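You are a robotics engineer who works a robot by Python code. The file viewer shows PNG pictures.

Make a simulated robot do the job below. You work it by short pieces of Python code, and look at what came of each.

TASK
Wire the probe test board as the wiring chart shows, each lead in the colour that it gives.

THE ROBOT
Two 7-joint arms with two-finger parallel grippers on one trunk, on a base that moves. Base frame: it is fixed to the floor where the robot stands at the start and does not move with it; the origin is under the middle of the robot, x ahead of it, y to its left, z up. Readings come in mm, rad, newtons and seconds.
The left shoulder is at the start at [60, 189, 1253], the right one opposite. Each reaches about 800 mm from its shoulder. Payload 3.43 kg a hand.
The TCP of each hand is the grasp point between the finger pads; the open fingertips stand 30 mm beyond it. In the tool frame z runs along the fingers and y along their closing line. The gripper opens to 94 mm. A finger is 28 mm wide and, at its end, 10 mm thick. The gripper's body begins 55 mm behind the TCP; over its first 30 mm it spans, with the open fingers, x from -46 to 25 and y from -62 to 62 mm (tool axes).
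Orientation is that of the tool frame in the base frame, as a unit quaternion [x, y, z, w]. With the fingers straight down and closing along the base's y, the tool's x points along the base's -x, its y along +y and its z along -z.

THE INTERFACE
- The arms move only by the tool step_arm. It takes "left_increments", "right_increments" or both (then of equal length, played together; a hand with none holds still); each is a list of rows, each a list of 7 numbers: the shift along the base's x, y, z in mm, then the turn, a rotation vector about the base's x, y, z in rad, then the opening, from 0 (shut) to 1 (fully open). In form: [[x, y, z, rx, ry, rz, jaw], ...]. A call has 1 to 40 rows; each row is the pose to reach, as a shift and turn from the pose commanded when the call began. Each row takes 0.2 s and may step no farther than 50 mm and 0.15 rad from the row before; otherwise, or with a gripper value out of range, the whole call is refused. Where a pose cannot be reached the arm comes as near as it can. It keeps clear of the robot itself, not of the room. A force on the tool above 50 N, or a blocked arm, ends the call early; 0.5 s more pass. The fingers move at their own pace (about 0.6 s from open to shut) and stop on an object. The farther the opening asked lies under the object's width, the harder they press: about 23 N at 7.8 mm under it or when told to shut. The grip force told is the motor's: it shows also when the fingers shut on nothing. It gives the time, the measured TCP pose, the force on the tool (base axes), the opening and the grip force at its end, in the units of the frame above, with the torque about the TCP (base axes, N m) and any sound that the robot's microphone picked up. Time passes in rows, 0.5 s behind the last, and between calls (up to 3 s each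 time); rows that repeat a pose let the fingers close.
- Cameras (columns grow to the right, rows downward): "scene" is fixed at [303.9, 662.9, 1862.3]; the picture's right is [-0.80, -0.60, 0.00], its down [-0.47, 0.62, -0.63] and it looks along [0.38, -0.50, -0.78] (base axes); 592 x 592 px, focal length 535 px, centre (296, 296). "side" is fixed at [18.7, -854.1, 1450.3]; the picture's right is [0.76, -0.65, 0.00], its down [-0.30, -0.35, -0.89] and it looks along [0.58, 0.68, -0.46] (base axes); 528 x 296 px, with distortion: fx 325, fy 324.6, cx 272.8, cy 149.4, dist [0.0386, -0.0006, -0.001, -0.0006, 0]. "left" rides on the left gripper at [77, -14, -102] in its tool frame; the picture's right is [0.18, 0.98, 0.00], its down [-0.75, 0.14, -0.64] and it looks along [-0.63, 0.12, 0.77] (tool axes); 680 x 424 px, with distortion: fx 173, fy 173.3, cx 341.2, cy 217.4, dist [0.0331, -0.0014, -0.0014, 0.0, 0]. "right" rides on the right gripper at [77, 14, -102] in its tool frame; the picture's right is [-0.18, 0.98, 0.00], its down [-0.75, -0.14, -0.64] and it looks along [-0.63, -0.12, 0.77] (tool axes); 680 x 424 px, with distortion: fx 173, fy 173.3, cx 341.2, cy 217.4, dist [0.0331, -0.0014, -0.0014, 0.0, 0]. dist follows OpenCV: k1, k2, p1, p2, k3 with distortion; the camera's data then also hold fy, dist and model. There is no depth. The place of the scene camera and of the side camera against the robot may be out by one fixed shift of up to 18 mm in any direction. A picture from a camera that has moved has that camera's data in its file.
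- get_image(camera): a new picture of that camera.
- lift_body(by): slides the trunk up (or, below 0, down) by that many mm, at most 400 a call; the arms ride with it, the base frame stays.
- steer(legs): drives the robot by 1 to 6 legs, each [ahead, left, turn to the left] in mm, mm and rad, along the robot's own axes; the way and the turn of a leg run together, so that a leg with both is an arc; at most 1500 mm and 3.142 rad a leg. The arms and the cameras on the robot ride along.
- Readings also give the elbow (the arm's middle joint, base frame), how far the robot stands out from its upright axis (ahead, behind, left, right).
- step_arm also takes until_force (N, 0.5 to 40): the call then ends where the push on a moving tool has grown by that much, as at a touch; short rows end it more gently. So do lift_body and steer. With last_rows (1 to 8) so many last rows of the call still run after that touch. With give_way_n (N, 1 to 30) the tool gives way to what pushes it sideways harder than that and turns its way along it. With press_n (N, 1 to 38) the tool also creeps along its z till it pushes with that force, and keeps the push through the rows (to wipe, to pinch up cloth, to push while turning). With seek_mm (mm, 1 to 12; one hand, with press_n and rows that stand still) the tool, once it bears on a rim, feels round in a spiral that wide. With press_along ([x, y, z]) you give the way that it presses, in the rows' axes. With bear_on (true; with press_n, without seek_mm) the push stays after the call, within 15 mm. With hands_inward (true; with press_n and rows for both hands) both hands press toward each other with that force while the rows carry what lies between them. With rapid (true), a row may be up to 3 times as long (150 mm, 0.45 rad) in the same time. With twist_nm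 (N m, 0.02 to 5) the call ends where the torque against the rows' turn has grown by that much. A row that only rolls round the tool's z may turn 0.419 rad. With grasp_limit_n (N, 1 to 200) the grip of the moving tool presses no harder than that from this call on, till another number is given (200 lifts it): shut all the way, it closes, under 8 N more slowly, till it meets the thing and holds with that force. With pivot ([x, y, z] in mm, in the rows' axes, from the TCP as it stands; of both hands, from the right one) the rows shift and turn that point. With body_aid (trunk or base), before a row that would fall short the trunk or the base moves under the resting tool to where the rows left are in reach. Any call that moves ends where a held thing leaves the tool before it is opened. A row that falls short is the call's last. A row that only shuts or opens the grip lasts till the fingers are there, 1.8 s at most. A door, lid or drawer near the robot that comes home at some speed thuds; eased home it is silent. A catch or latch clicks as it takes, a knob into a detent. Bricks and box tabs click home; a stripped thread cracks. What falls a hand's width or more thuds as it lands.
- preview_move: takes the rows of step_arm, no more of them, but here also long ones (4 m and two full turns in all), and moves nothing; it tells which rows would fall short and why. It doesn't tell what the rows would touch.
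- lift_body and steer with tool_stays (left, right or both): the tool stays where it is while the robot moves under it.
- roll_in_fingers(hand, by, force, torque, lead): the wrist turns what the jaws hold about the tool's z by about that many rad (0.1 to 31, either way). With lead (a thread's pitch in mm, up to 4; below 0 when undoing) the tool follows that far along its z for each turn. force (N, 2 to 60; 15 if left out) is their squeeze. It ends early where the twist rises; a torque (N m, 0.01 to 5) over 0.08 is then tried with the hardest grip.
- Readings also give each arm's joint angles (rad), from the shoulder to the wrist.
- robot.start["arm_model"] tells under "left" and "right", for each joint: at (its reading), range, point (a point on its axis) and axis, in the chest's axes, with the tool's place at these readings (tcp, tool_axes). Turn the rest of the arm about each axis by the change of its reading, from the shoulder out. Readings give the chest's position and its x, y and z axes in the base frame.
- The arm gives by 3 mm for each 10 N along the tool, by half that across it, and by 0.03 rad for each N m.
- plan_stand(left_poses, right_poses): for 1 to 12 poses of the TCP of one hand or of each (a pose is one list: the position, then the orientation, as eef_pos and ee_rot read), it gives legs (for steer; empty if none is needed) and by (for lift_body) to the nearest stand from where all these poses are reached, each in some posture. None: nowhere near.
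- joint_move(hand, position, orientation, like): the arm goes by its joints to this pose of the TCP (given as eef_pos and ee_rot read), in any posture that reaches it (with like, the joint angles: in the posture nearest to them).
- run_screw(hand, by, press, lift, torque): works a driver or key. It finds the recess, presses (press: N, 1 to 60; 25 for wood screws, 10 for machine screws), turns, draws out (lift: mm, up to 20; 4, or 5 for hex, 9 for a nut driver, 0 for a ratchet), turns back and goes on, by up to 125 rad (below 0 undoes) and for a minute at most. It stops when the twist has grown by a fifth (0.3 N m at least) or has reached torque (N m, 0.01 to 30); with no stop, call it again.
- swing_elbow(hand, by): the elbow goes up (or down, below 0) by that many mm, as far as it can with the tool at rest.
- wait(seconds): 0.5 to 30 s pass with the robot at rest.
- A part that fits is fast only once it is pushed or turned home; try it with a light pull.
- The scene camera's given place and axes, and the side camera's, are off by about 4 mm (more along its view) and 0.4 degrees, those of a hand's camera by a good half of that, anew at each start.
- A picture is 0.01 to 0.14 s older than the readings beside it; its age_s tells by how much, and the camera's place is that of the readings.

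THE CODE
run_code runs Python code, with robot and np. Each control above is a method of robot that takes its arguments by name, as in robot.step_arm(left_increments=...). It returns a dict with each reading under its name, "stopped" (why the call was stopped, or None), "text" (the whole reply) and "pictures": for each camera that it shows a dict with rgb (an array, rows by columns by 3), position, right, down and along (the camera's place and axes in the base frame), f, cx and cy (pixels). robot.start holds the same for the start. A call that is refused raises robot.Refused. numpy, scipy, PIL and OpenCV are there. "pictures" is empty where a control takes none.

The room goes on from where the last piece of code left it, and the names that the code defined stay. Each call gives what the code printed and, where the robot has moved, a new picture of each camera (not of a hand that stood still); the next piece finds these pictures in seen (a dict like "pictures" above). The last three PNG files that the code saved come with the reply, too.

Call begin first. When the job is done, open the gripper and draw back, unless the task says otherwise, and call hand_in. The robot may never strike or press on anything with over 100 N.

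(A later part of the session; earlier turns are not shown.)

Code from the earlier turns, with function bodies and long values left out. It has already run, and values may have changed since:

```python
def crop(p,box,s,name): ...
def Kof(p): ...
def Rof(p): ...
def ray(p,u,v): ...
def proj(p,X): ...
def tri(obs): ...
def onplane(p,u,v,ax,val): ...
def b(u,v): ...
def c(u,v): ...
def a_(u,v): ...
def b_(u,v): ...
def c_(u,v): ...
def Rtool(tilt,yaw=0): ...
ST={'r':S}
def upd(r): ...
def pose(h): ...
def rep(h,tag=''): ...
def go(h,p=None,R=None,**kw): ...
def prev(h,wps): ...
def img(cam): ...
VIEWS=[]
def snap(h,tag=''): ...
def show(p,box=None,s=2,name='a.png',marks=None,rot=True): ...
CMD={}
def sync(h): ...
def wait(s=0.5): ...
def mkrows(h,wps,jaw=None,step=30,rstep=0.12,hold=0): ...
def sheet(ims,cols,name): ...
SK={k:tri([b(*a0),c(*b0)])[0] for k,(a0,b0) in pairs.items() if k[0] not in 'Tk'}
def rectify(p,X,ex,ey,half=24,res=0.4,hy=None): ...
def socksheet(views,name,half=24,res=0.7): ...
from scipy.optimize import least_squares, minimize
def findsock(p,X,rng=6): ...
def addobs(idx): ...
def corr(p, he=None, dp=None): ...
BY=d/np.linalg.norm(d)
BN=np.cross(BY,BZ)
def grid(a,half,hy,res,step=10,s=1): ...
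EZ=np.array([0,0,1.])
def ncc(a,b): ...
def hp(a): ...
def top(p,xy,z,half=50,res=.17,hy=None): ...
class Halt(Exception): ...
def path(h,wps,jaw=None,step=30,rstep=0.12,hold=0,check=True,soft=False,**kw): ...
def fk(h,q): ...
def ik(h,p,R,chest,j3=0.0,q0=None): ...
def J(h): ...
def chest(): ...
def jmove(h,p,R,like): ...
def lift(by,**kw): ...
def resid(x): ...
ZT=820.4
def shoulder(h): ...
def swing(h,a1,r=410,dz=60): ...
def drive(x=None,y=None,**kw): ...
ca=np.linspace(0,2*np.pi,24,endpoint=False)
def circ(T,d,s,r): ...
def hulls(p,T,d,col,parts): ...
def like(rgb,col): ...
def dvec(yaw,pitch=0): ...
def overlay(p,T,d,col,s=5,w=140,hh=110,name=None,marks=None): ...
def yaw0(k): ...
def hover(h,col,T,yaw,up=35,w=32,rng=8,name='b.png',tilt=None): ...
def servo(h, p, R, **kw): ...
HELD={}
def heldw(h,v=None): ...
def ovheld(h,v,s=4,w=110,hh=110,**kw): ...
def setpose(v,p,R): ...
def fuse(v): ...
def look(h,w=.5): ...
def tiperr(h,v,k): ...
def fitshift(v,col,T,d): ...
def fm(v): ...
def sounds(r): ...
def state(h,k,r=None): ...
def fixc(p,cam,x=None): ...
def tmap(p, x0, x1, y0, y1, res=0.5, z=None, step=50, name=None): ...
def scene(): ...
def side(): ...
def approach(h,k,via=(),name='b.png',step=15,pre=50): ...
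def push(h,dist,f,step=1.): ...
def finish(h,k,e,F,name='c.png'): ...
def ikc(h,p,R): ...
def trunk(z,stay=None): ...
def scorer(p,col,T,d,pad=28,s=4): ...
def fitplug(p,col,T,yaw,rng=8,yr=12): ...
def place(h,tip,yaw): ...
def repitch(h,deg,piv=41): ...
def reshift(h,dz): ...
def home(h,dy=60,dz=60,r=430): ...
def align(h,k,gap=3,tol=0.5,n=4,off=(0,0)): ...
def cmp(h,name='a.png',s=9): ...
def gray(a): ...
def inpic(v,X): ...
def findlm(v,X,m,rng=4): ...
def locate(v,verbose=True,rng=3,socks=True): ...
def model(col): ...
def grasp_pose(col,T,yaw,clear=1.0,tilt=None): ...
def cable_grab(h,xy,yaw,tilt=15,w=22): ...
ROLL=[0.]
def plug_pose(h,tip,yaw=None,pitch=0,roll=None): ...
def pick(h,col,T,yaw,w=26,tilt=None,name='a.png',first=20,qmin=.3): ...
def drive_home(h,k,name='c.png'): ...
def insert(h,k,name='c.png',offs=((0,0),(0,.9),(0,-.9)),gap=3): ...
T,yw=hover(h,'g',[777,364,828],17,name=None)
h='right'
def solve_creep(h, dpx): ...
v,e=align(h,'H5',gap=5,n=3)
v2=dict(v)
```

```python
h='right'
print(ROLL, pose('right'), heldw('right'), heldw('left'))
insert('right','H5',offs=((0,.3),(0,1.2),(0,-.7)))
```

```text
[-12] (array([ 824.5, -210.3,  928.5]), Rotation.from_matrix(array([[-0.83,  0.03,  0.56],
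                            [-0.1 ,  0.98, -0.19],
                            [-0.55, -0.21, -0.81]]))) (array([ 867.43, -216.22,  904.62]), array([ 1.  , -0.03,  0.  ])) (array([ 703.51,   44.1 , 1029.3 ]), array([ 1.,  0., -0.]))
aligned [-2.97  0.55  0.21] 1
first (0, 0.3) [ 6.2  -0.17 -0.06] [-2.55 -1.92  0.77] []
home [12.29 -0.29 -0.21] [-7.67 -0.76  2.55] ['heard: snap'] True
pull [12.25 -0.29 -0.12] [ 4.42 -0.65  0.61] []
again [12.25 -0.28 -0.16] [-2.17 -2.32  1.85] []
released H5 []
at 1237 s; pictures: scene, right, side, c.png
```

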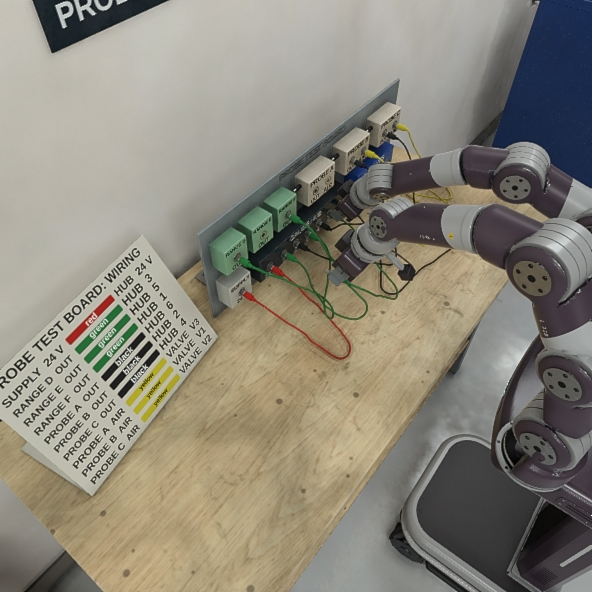

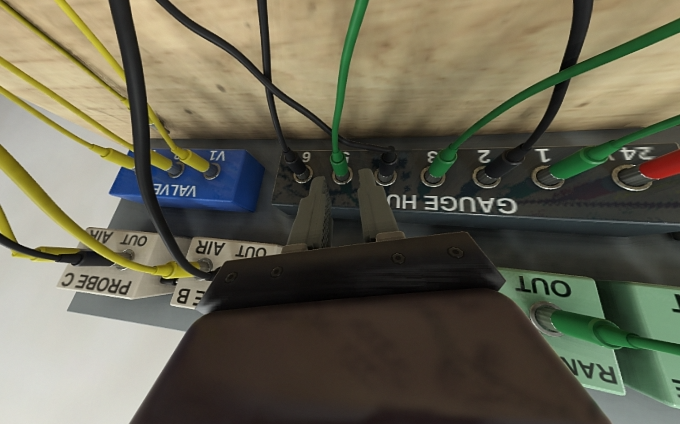

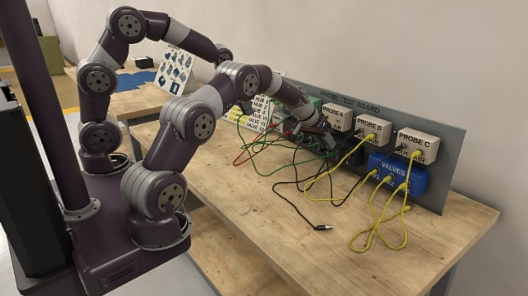

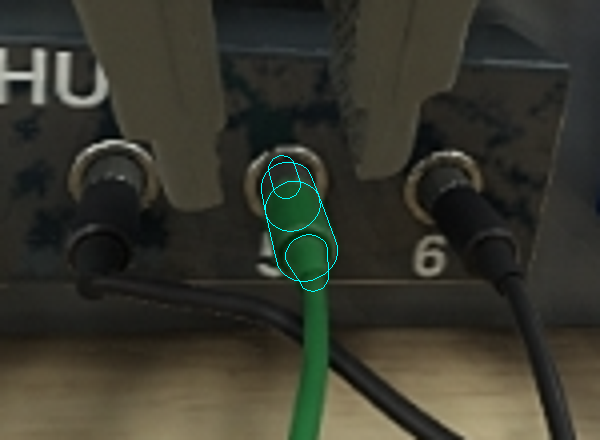

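```python
import inspect
ROLL[0]=0
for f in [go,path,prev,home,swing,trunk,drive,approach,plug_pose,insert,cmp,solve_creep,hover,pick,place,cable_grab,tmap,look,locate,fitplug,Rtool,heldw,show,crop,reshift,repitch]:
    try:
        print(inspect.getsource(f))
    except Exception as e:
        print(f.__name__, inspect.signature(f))
print(pose('right'),J('right'),pose('left'),J('left'),chest())
print(home('right',0,0))
```

```text
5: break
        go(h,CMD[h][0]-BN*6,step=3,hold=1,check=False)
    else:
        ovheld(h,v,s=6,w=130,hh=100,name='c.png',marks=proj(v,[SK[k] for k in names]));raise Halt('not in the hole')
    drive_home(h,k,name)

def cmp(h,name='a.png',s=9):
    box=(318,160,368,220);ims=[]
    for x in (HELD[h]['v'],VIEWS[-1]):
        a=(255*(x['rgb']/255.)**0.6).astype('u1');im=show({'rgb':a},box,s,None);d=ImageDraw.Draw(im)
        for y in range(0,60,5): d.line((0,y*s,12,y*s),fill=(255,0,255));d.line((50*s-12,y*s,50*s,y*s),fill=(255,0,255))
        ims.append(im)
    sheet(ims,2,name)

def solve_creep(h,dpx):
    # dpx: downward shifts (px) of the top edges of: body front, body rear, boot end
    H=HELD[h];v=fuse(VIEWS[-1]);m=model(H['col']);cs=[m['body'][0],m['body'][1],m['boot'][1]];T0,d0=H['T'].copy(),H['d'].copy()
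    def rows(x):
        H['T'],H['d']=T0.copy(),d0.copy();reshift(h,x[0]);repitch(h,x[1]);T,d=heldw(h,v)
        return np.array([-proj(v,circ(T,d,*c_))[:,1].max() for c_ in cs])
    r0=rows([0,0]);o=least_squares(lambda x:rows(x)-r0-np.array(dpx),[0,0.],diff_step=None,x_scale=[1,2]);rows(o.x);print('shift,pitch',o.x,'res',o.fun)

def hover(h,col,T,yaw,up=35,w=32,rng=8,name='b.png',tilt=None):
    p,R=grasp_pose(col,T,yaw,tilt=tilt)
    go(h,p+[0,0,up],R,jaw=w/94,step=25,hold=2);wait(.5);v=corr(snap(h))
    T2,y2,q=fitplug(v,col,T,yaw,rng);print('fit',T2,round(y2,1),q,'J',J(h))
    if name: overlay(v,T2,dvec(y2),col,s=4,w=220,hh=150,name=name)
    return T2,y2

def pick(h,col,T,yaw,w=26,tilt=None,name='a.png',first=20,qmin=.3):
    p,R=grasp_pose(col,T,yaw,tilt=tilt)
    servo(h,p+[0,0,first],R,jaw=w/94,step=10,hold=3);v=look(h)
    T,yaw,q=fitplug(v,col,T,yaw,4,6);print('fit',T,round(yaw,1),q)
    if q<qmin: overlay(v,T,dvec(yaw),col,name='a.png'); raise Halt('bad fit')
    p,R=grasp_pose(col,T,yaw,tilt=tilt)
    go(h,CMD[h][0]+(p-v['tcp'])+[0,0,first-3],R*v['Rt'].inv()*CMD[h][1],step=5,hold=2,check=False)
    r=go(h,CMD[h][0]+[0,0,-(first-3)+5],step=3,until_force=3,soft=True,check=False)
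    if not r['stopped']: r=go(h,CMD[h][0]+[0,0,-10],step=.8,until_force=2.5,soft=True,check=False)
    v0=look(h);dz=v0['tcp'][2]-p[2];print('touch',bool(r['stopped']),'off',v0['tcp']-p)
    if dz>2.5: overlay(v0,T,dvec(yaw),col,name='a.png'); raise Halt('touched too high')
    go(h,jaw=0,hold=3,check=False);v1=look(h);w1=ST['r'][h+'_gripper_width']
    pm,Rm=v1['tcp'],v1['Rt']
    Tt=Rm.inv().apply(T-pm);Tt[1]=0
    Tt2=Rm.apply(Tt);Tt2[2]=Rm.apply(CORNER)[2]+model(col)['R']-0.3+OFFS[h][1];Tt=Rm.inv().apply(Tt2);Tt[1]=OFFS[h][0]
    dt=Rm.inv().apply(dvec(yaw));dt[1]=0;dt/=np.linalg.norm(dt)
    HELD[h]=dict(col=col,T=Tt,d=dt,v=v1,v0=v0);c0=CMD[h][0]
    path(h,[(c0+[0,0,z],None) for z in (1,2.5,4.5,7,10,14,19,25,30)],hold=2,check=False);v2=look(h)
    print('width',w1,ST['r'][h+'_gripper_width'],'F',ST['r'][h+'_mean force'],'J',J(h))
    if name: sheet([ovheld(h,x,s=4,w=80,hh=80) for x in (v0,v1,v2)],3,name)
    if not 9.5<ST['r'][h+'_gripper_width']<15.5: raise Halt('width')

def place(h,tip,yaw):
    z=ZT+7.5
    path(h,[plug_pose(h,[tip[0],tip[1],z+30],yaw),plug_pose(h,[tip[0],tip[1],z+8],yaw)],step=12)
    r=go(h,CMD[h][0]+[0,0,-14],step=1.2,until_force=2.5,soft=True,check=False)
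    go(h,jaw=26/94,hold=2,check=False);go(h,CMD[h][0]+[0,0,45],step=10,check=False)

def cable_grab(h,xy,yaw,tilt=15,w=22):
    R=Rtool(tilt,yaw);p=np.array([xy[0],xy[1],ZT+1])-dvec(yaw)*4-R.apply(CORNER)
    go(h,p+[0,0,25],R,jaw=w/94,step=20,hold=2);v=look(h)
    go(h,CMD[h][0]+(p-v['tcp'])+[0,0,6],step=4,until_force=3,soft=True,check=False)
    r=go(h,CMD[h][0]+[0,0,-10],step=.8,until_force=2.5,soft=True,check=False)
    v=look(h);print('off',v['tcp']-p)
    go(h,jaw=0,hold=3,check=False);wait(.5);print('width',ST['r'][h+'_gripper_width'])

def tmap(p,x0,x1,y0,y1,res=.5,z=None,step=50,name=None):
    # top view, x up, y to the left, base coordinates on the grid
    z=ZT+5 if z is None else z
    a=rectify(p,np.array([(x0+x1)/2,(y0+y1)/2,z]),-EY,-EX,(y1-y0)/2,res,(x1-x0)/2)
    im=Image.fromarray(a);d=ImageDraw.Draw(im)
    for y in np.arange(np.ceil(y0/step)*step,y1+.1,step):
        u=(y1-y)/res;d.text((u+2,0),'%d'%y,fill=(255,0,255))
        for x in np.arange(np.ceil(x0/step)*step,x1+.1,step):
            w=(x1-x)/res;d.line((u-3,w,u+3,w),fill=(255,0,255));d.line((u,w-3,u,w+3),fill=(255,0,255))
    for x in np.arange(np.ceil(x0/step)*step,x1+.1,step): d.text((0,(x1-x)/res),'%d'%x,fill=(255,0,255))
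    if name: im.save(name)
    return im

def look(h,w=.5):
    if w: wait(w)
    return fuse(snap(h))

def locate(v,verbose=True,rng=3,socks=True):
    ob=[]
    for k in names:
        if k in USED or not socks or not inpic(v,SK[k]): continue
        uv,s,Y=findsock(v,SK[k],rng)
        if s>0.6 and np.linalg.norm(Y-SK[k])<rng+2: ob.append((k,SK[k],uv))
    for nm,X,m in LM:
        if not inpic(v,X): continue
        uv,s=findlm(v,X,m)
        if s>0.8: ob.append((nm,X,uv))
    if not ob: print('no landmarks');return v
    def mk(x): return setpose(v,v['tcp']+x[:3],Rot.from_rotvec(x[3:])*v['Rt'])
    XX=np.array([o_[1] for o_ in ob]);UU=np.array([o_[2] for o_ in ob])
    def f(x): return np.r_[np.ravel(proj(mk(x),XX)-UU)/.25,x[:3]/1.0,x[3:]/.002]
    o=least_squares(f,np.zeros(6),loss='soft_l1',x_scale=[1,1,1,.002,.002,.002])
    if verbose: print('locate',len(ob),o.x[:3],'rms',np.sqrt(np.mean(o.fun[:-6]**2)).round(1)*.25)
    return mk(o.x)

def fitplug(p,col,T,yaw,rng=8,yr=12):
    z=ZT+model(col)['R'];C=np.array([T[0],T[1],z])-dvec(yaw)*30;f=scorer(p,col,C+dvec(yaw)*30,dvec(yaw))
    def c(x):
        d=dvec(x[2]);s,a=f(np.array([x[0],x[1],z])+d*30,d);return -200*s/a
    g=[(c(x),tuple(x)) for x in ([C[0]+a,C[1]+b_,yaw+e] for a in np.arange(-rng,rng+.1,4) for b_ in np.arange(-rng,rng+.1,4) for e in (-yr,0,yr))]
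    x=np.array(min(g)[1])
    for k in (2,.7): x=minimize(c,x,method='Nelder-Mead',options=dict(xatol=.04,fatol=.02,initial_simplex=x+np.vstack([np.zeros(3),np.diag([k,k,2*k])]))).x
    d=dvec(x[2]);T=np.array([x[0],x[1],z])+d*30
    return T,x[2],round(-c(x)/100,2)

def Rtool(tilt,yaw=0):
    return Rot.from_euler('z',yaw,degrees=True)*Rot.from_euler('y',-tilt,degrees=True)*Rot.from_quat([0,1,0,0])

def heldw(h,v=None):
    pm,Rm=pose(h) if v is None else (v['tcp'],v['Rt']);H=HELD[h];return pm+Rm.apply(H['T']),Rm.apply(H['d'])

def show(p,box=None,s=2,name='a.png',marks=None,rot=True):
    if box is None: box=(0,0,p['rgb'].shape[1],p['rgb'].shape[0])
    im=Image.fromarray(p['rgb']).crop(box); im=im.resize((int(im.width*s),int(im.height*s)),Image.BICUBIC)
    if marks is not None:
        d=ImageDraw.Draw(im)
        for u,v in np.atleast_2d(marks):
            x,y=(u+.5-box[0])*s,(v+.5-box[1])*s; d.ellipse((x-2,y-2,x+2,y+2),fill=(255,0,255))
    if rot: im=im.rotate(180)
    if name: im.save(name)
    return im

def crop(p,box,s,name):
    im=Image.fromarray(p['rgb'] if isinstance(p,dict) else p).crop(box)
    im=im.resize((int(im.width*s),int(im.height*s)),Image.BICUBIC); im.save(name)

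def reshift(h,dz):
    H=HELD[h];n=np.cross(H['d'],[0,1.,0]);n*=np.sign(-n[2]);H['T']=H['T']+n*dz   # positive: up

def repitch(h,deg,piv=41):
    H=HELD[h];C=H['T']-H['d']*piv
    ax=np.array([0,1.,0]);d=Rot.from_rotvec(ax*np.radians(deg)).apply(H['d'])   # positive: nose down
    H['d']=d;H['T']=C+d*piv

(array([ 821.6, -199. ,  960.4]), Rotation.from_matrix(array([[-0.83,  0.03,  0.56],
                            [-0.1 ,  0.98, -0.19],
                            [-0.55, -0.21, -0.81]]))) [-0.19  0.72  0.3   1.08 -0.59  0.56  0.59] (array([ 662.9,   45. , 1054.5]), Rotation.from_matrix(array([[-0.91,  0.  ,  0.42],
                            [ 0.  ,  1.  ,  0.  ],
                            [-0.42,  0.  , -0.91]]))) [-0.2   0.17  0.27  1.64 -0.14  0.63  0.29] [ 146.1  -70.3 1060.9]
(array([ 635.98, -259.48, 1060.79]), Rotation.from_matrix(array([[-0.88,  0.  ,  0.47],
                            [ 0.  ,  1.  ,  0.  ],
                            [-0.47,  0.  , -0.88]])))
at 1237 s; pictures: none, as the robot has not moved
```

```python
path('right',[([775,-185,1020],None),([700,-190,1090],Rtool(30,0)),([620,-280,1130],Rtool(28,-5))],step=25)
v=look('left');cmp('left','a.png')
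print(ST['r']['left_mean force'],ST['r']['left_gripper_width'])
ovheld('left',v,s=6,w=130,hh=100,name='b.png')
```

```text
[0.41, 0.08, -0.15] 13.7
at 1241 s; pictures: scene, right, side, a.png, b.png
```

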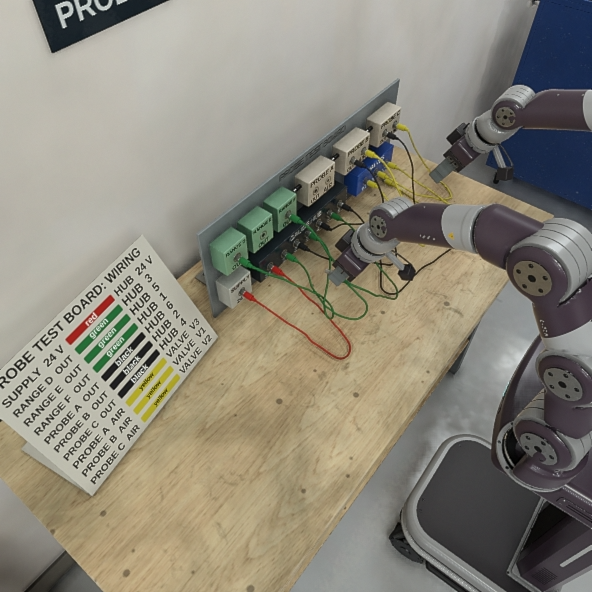

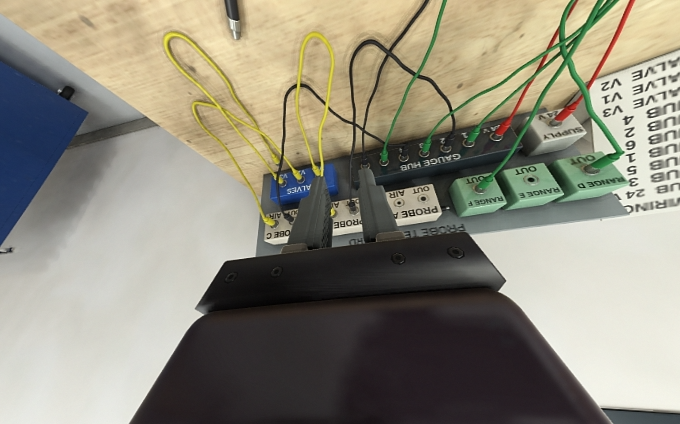

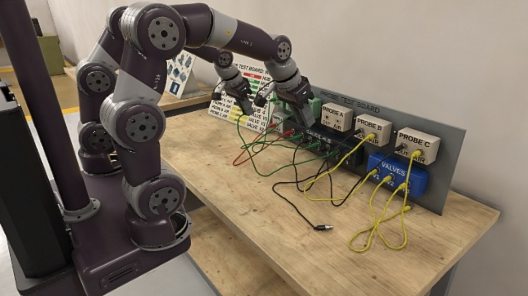

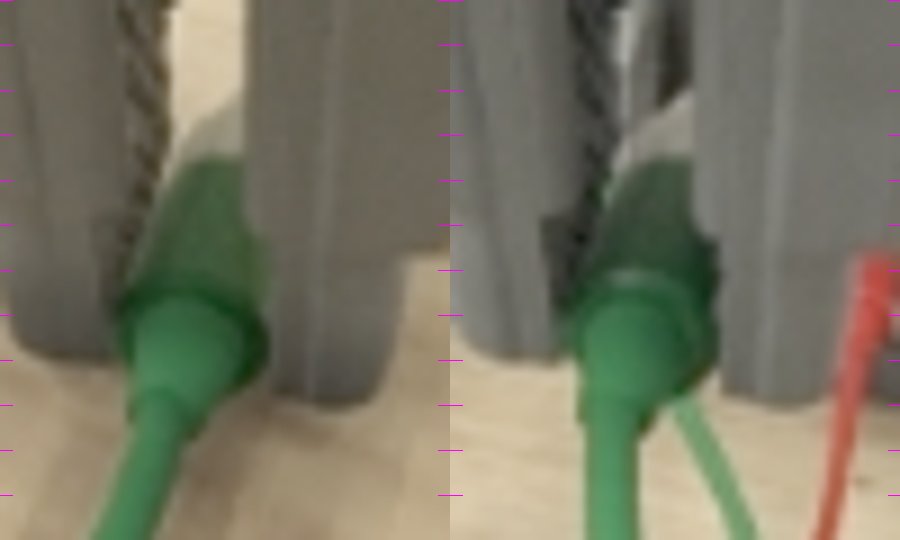

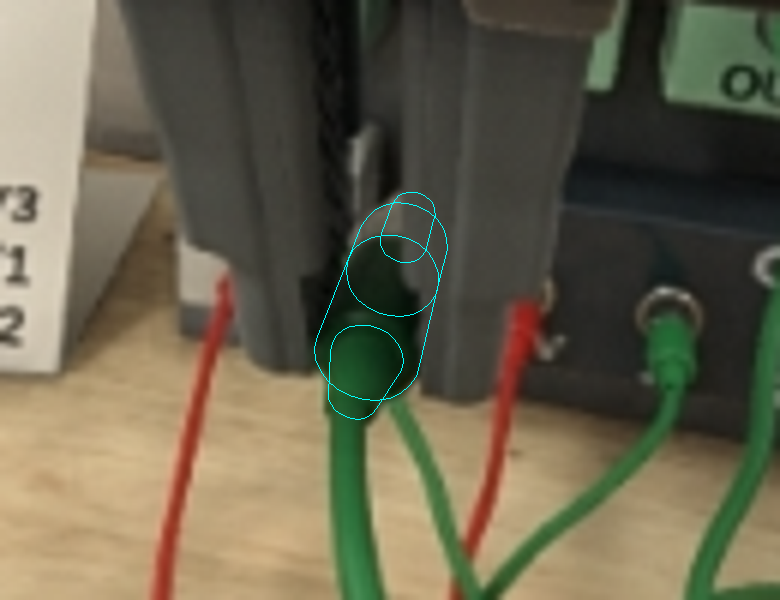

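```python
h='left'
trunk(1180,'left');sync('left');sync('right')
print(J(h),chest(),pose(h)[0])
print(prev(h,[plug_pose(h,[760,35,1045]),plug_pose(h,SK['E']-BN*50),plug_pose(h,SK['E']+BN*13)]))
approach(h,'E',via=[plug_pose(h,[760,37,1040])])
cmp(h,'a.png')
```

```text
[-0.2   0.29  0.43  1.71 -0.29  0.29  0.46] [ 146.5  -71.1 1176.8] [ 664.7   44.3 1055.6]
every row is in reach
locate 15 [-0.84 -0.51  0.25] rms 0.1
(array([-20.69,  -0.87,  -1.5 ]), array([ 0.18, -0.15])) J [-0.15  0.89  0.15  1.02 -0.09  0.65  0.18] F [0.26, -0.25, -0.6] w 13.7
at 1248 s; pictures: scene, right, left, side, b.png, a.png
```

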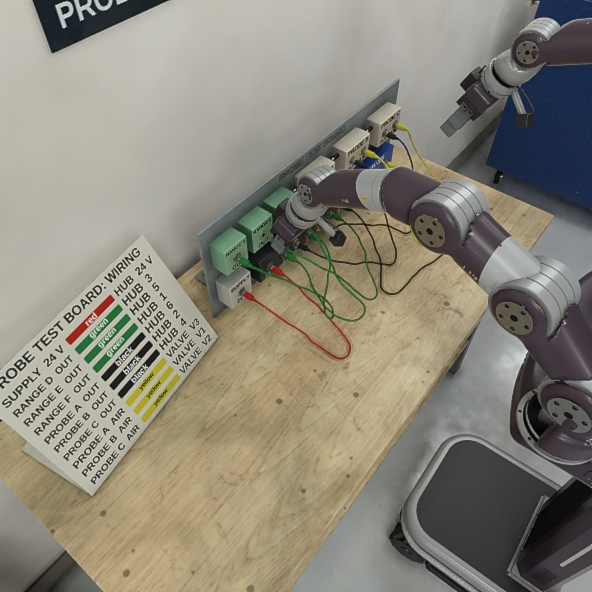

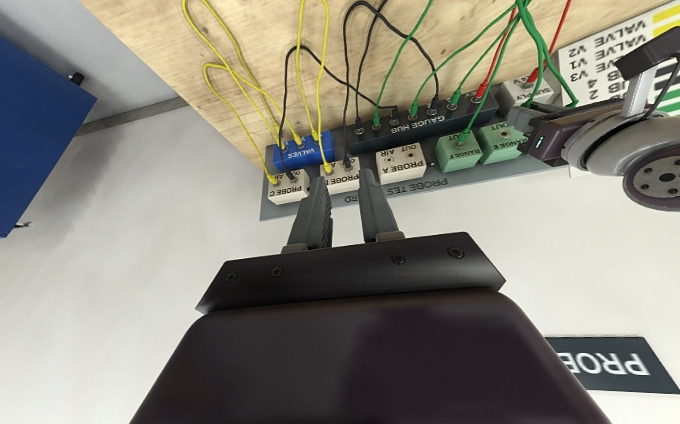

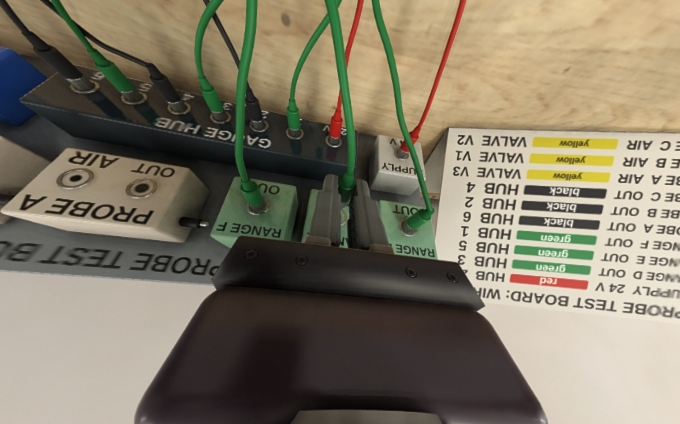

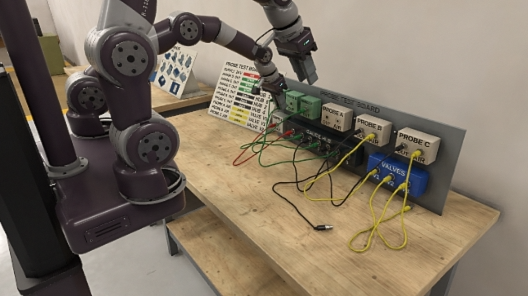

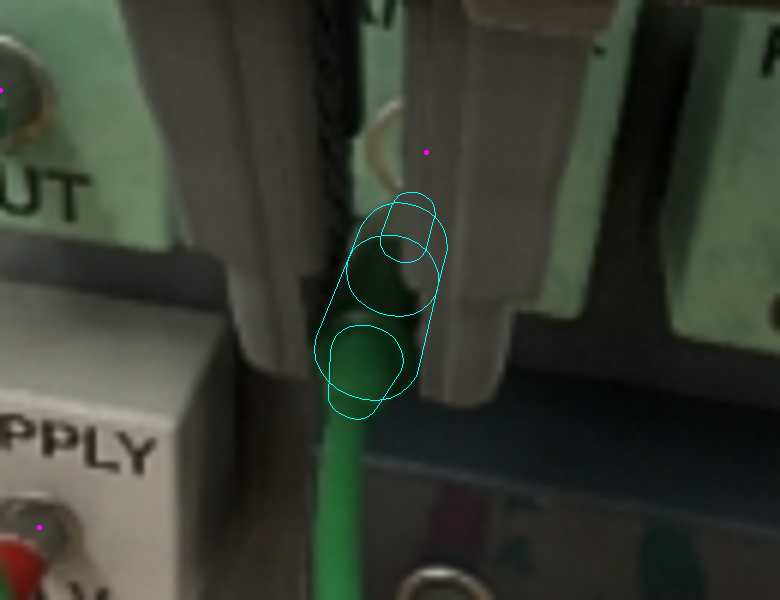

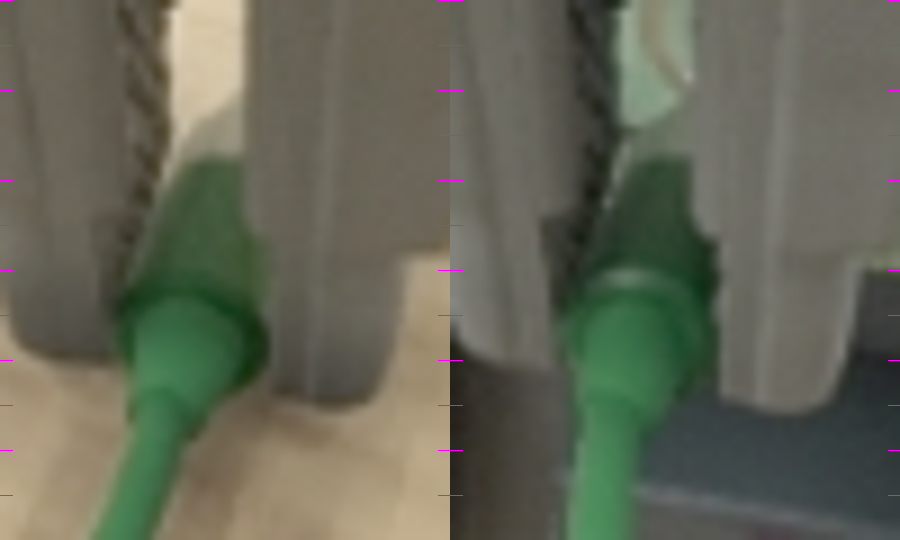

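```python
go(h,*plug_pose(h,SK['E']-BN*8),step=6,hold=1)
insert(h,'E')
```

```text
aligned [-2.3  -0.5   0.63] 4
first (0, 0) [3.15 0.01 0.63] [-2.36  1.38  1.37] []
home [9.22 0.01 0.53] [-8.96 -0.08  1.97] ['heard: snap'] True
pull [9.16 0.03 0.61] [5.15 0.8  2.48] []
again [ 9.2  -0.04  0.55] [-2.97  1.19  1.03] []
released E []
at 1270 s; pictures: scene, left, side, c.png
```

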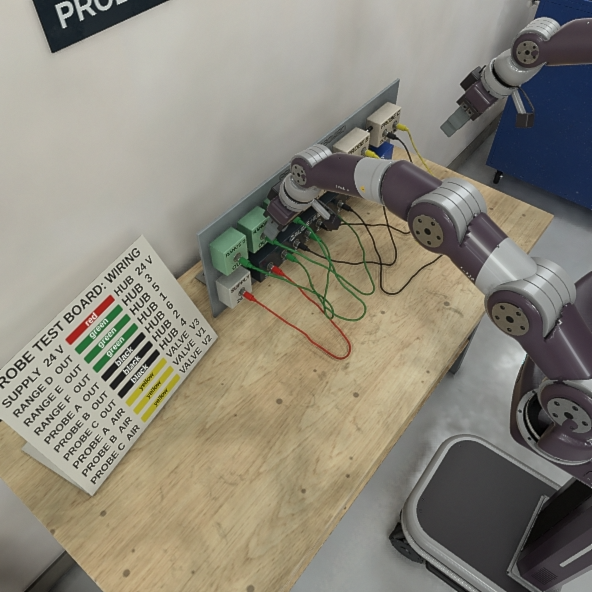

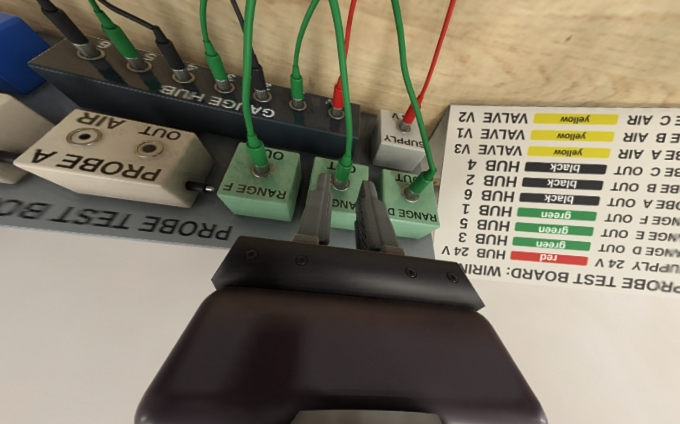

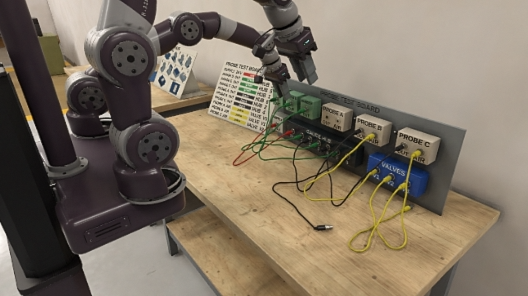

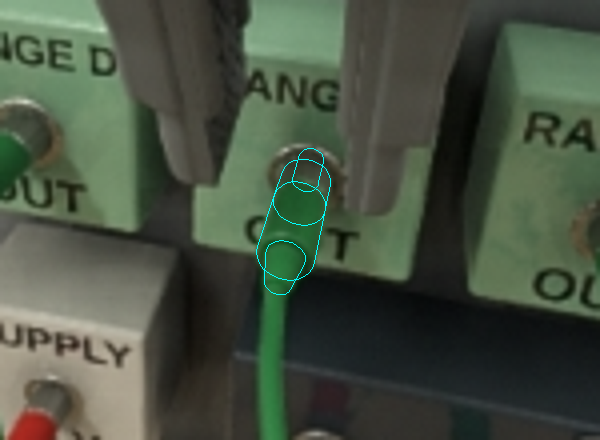

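```python
path('left',[([780,50,1130],None),([660,120,1200],Rtool(28,5)),home('left',100,70,400)],step=35)
h='right'
drive(x=100,y=-150)
trunk(1060)
sync('left');sync('right')
print(pose('right'),pose('left'),chest())
```

```text
base [95.2, -154.3, 0.003]
(array([ 574. , -361.8, 1130.3]), Rotation.from_matrix(array([[-0.88,  0.08,  0.47],
                            [ 0.07,  1.  , -0.04],
                            [-0.47,  0.  , -0.88]]))) (array([ 559.2,  135.9, 1128.2]), Rotation.from_matrix(array([[-0.85, -0.24,  0.46],
                            [-0.21,  0.97,  0.12],
                            [-0.48,  0.  , -0.88]]))) [  99.4 -150.8 1061.4]
at 1278 s; pictures: scene, right, left, side
```

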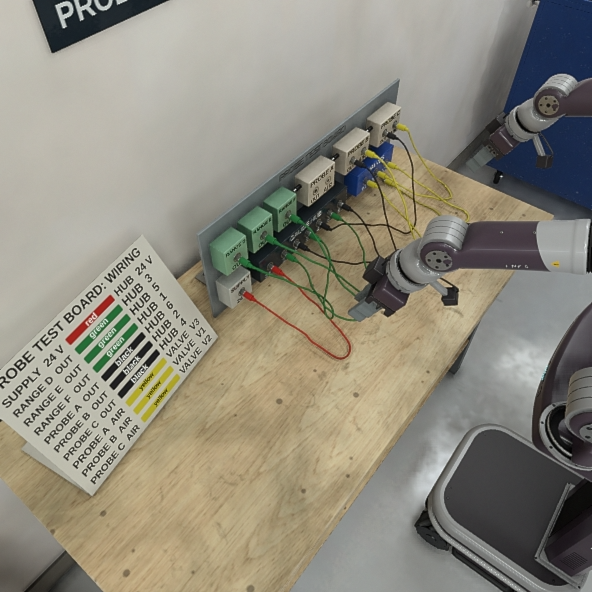

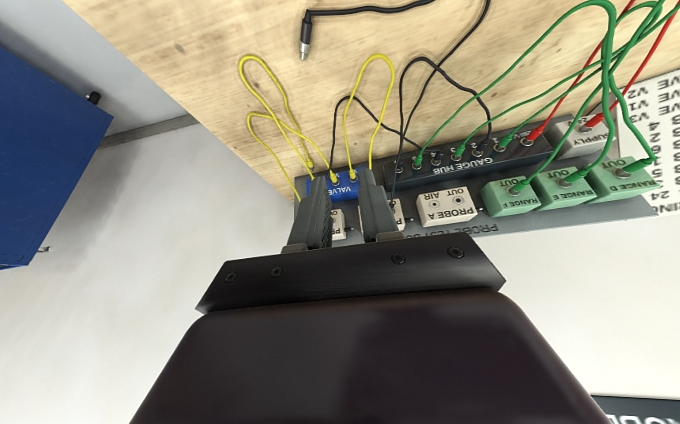

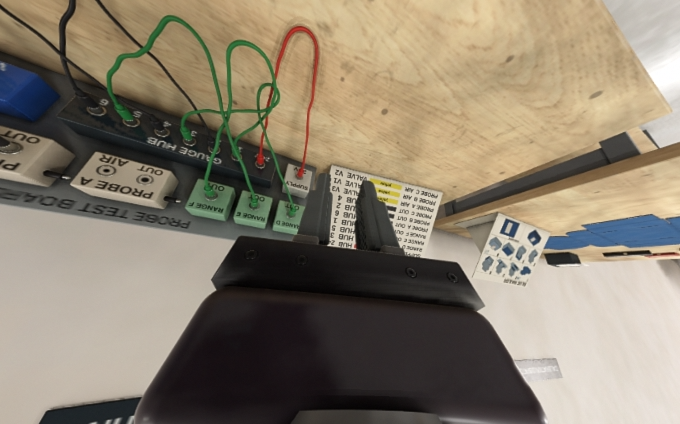

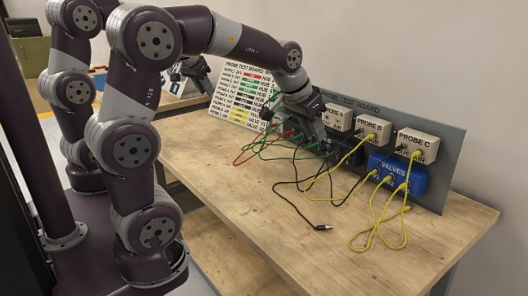

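```python
go(h,[650,-400,1090],Rtool(15,0),step=25,hold=2)
v=locate(look(h))
tmap(v,450,920,-680,-100,res=.6,z=ZT+4,step=50,name='a.png')
crop(img('side'),(220,80,480,296),4,'b.png')
print(J(h))
```

```text
Traceback (most recent call last):
  File "code97", line 1, in <module>
    go(h,[650,-400,1090],Rtool(15,0),step=25,hold=2)
    ~~^^^^^^^^^^^^^^^^^^^^^^^^^^^^^^^^^^^^^^^^^^^^^^
  File "code4", line 33, in go
    def go(h,p=None,R=None,**kw): return path(h,[(p,R)],**kw)
                                         ~~~~^^^^^^^^^^^^^^^^
  File "code11", line 9, in path
    if not t.startswith('every row is in reach'): raise Halt(t)
                                                  ^^^^^^^^^^^^^
Halt: right hand would fall short: row 4, 5, 6 (row 4: joint 6 at its end (1 is at the shoulder); short by 16.0 mm and 0.035 rad; the last pose is in reach with the trunk moved by 50.0 mm; with body_aid the robot looks for a place from which the rows are in reach)
at 1278 s; pictures: scene, side
```

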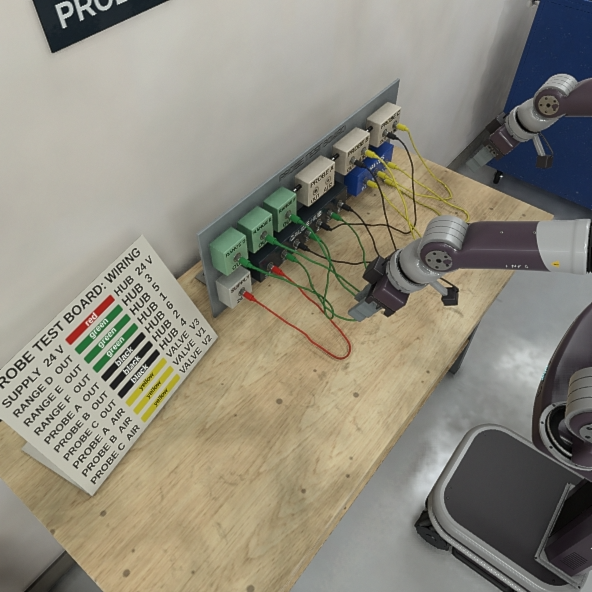

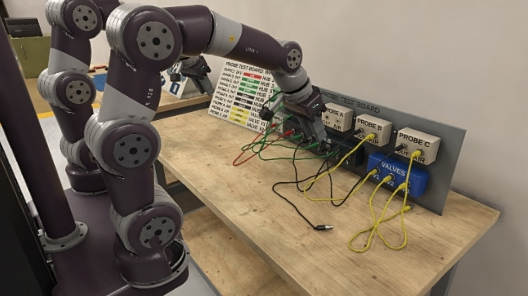

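```python
go(h,[590,-400,1020],Rtool(20,0),step=25,hold=2)
v=locate(look(h))
tmap(v,450,920,-680,-100,res=.6,z=ZT+4,step=50,name='a.png')
crop(img('side'),(220,80,480,296),4,'b.png')
print(J(h))
```

```text
locate 10 [0.61 1.03 0.13] rms 0.075
[ 0.16  0.13  0.35  1.71  0.09  0.59 -0.22]
at 1280 s; pictures: scene, right, side, a.png, b.png
```

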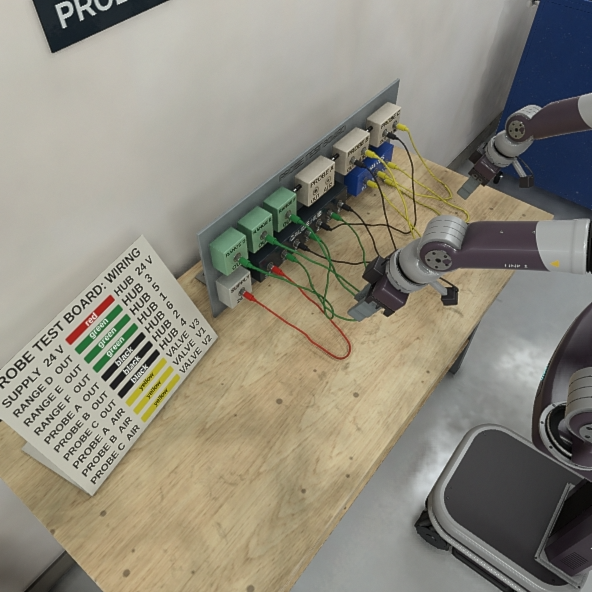

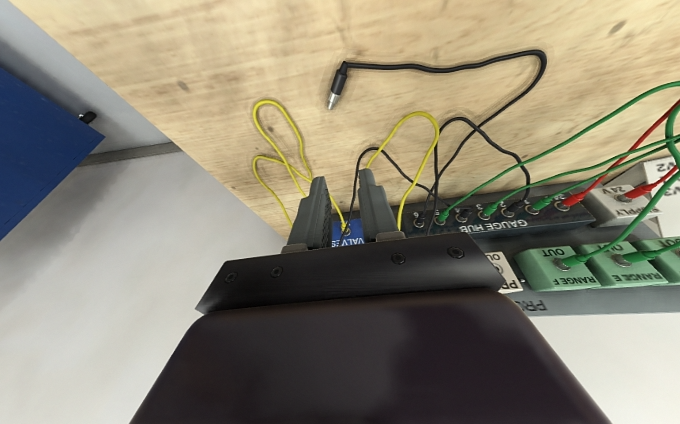

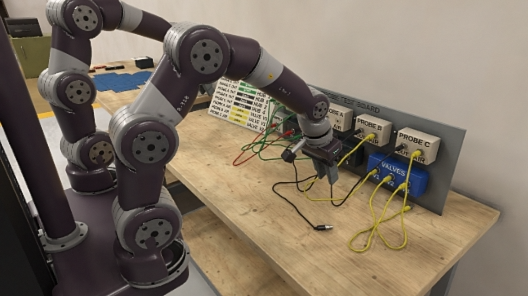

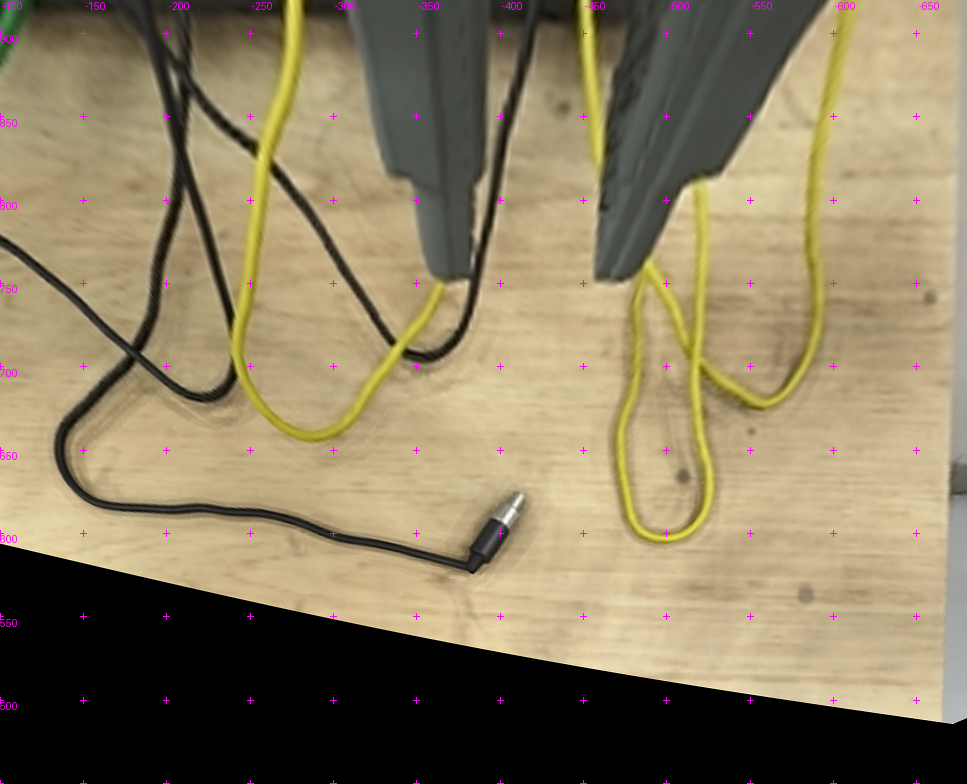

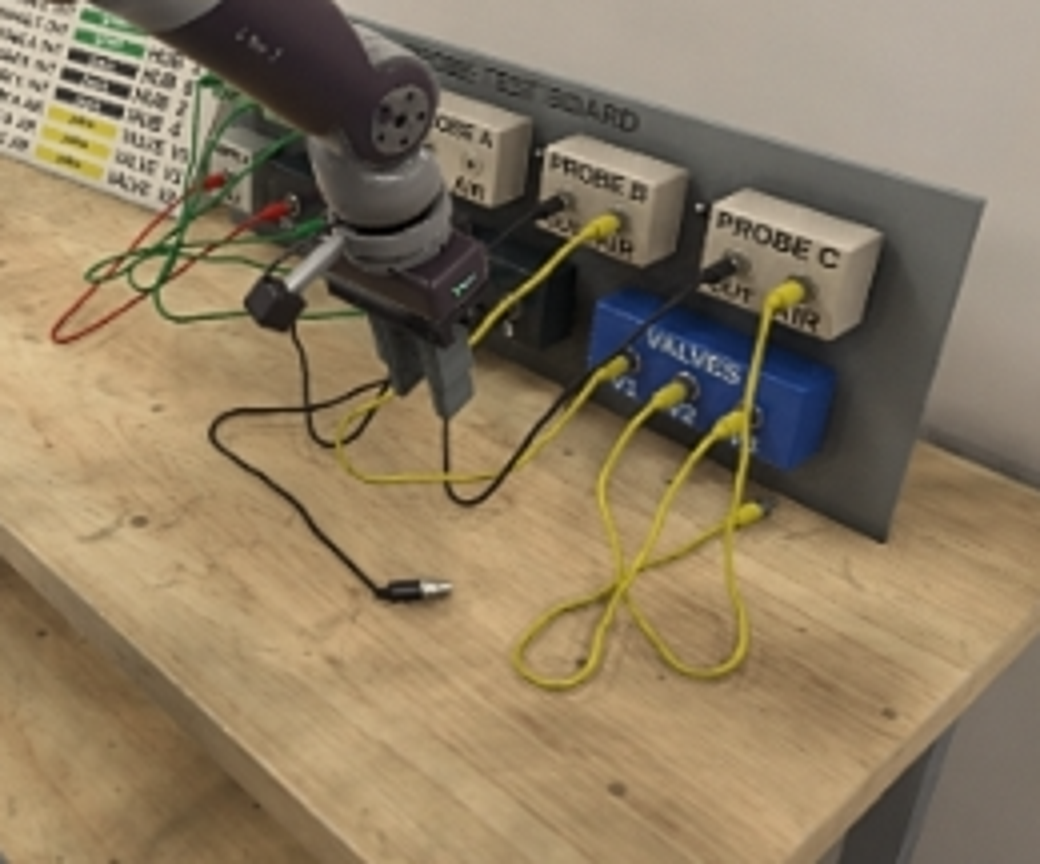

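```python
T,yw,q=fitplug(v,'k',[623,-412,828],-32,8);print(T,yw,q)
trunk(1000);sync('left');sync('right')
p,R=grasp_pose('k',T,yw);print(prev(h,[(p+[0,0,35],R),(p,R)]))
T,yw=hover(h,'k',T,yw)
```

```text
[ 619.81 -410.37  827.9 ] -34.001889144977135 0.66
every row is in reach
fit [ 621.62 -412.04  827.9 ] -34.7 0.78 J [ 0.    0.14  0.57  1.71 -0.6   0.41  1.1 ]
at 1284 s; pictures: scene, right, left, side, b.png
```

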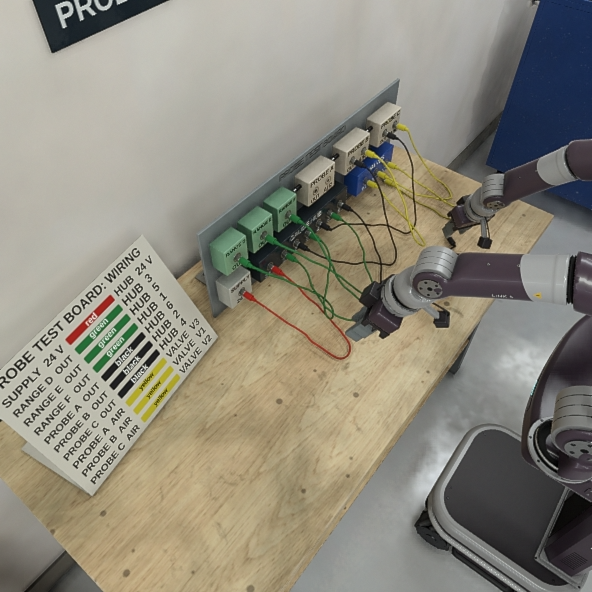

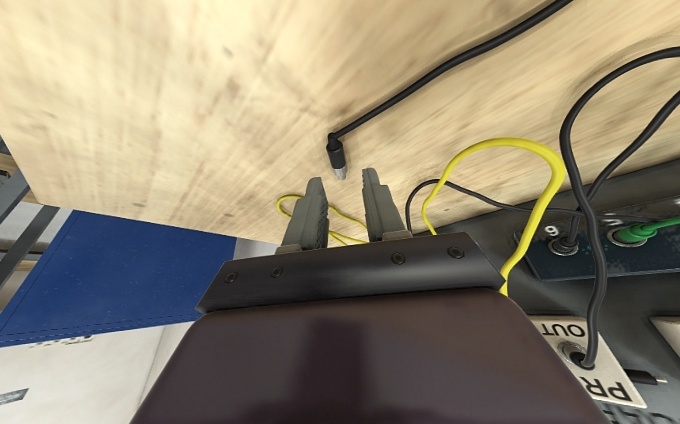

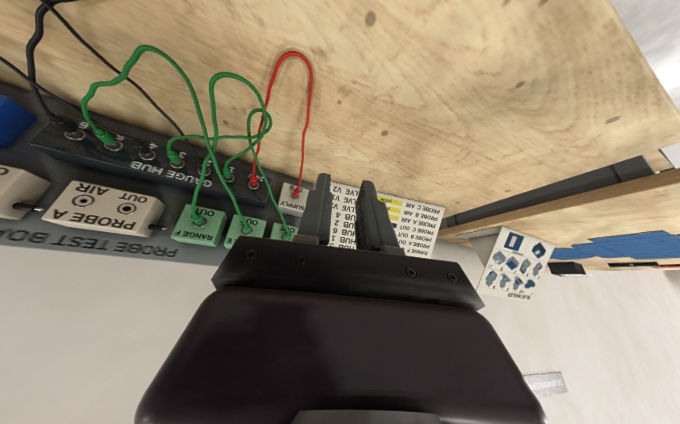

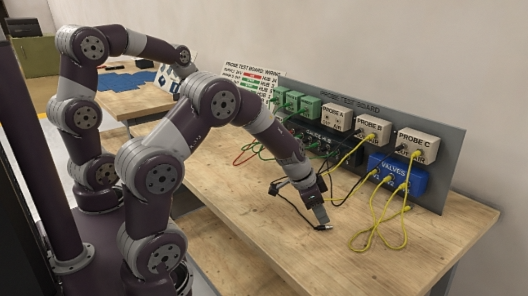

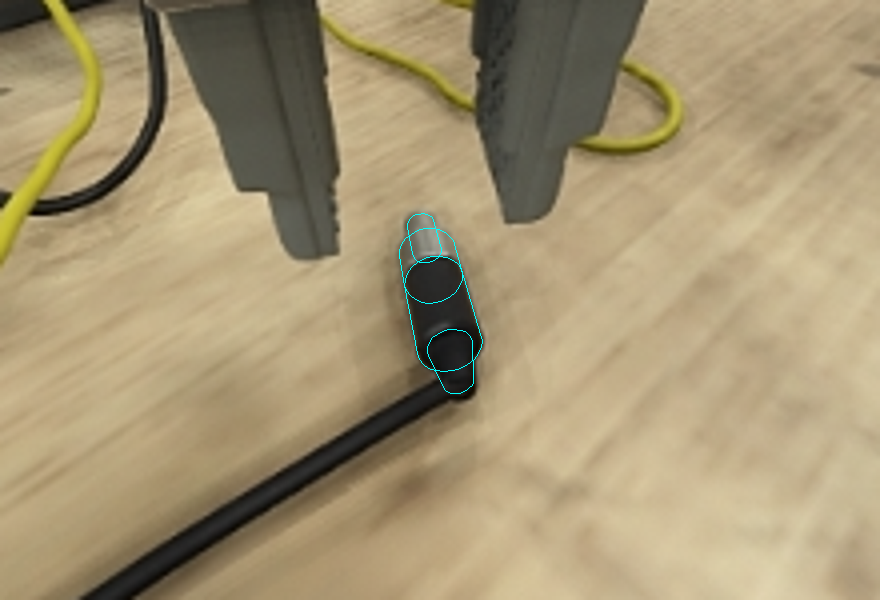

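```python
pick(h,'k',T,yw)
cmp(h,'b.png')
```

```text
fit [ 618.78 -412.52  827.9 ] -34.4 0.75
touch True off [ 2.02 -0.79  0.11]
width 13.8 13.8 F [0.3, -0.26, -0.17] J [ 0.    0.14  0.6   1.69 -0.64  0.42  1.15]
at 1295 s; pictures: scene, right, side, a.png, b.png
```

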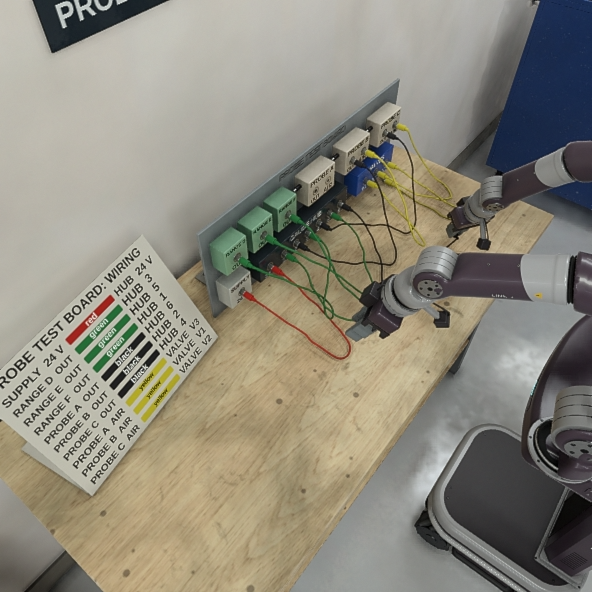

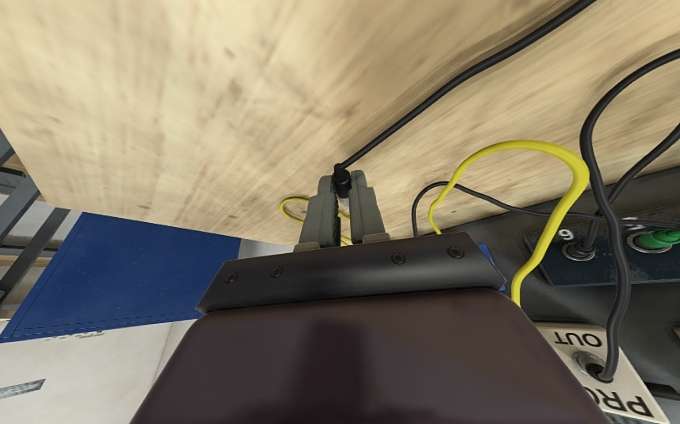

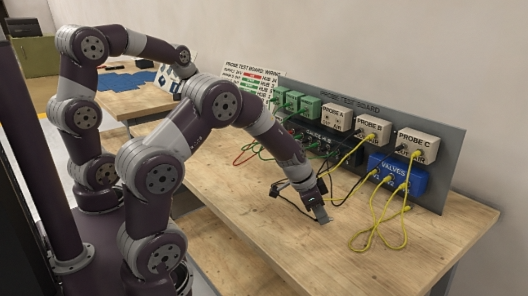

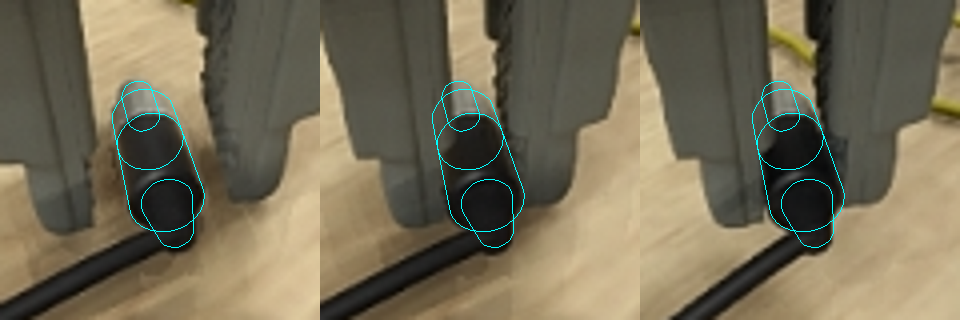

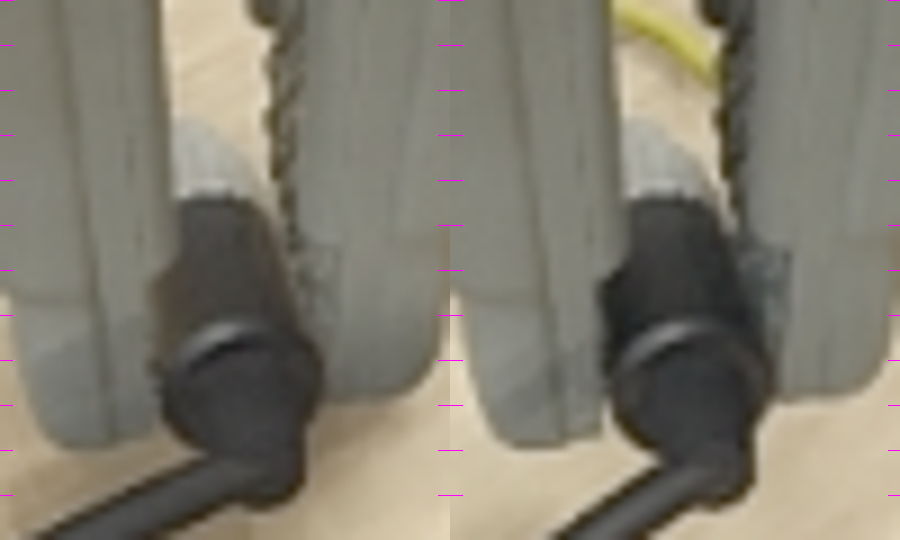

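```python
path(h,[plug_pose(h,[625,-400,915],-28),plug_pose(h,[635,-350,975],-12),plug_pose(h,[660,-260,1020],0)],step=20)
print(J(h),ST['r'][h+'_mean force'] if h+'_mean force' in ST['r'] else '')
trunk(1100,'right');sync('left');sync('right');print(J(h))
drive(x=140,y=-30,tool_stays='right');print(J(h),chest(),pose(h)[0])
v=look(h);cmp(h,'b.png');print(ST['r'][h+'_mean force'])
```

```text
[-0.21  0.17  0.23  1.51 -0.12  0.8   0.27] 
[-0.21  0.22  0.36  1.64 -0.18  0.49  0.34]
base [141.5, -27.4, 0.004]
[ 0.13  0.05  0.41  1.83  0.15  0.42 -0.26] [ 142.8  -27.9 1096.9] [ 623.2 -259.7 1044.1]
[0.23, -0.31, -0.71]
at 1305 s; pictures: scene, right, left, side, b.png
```

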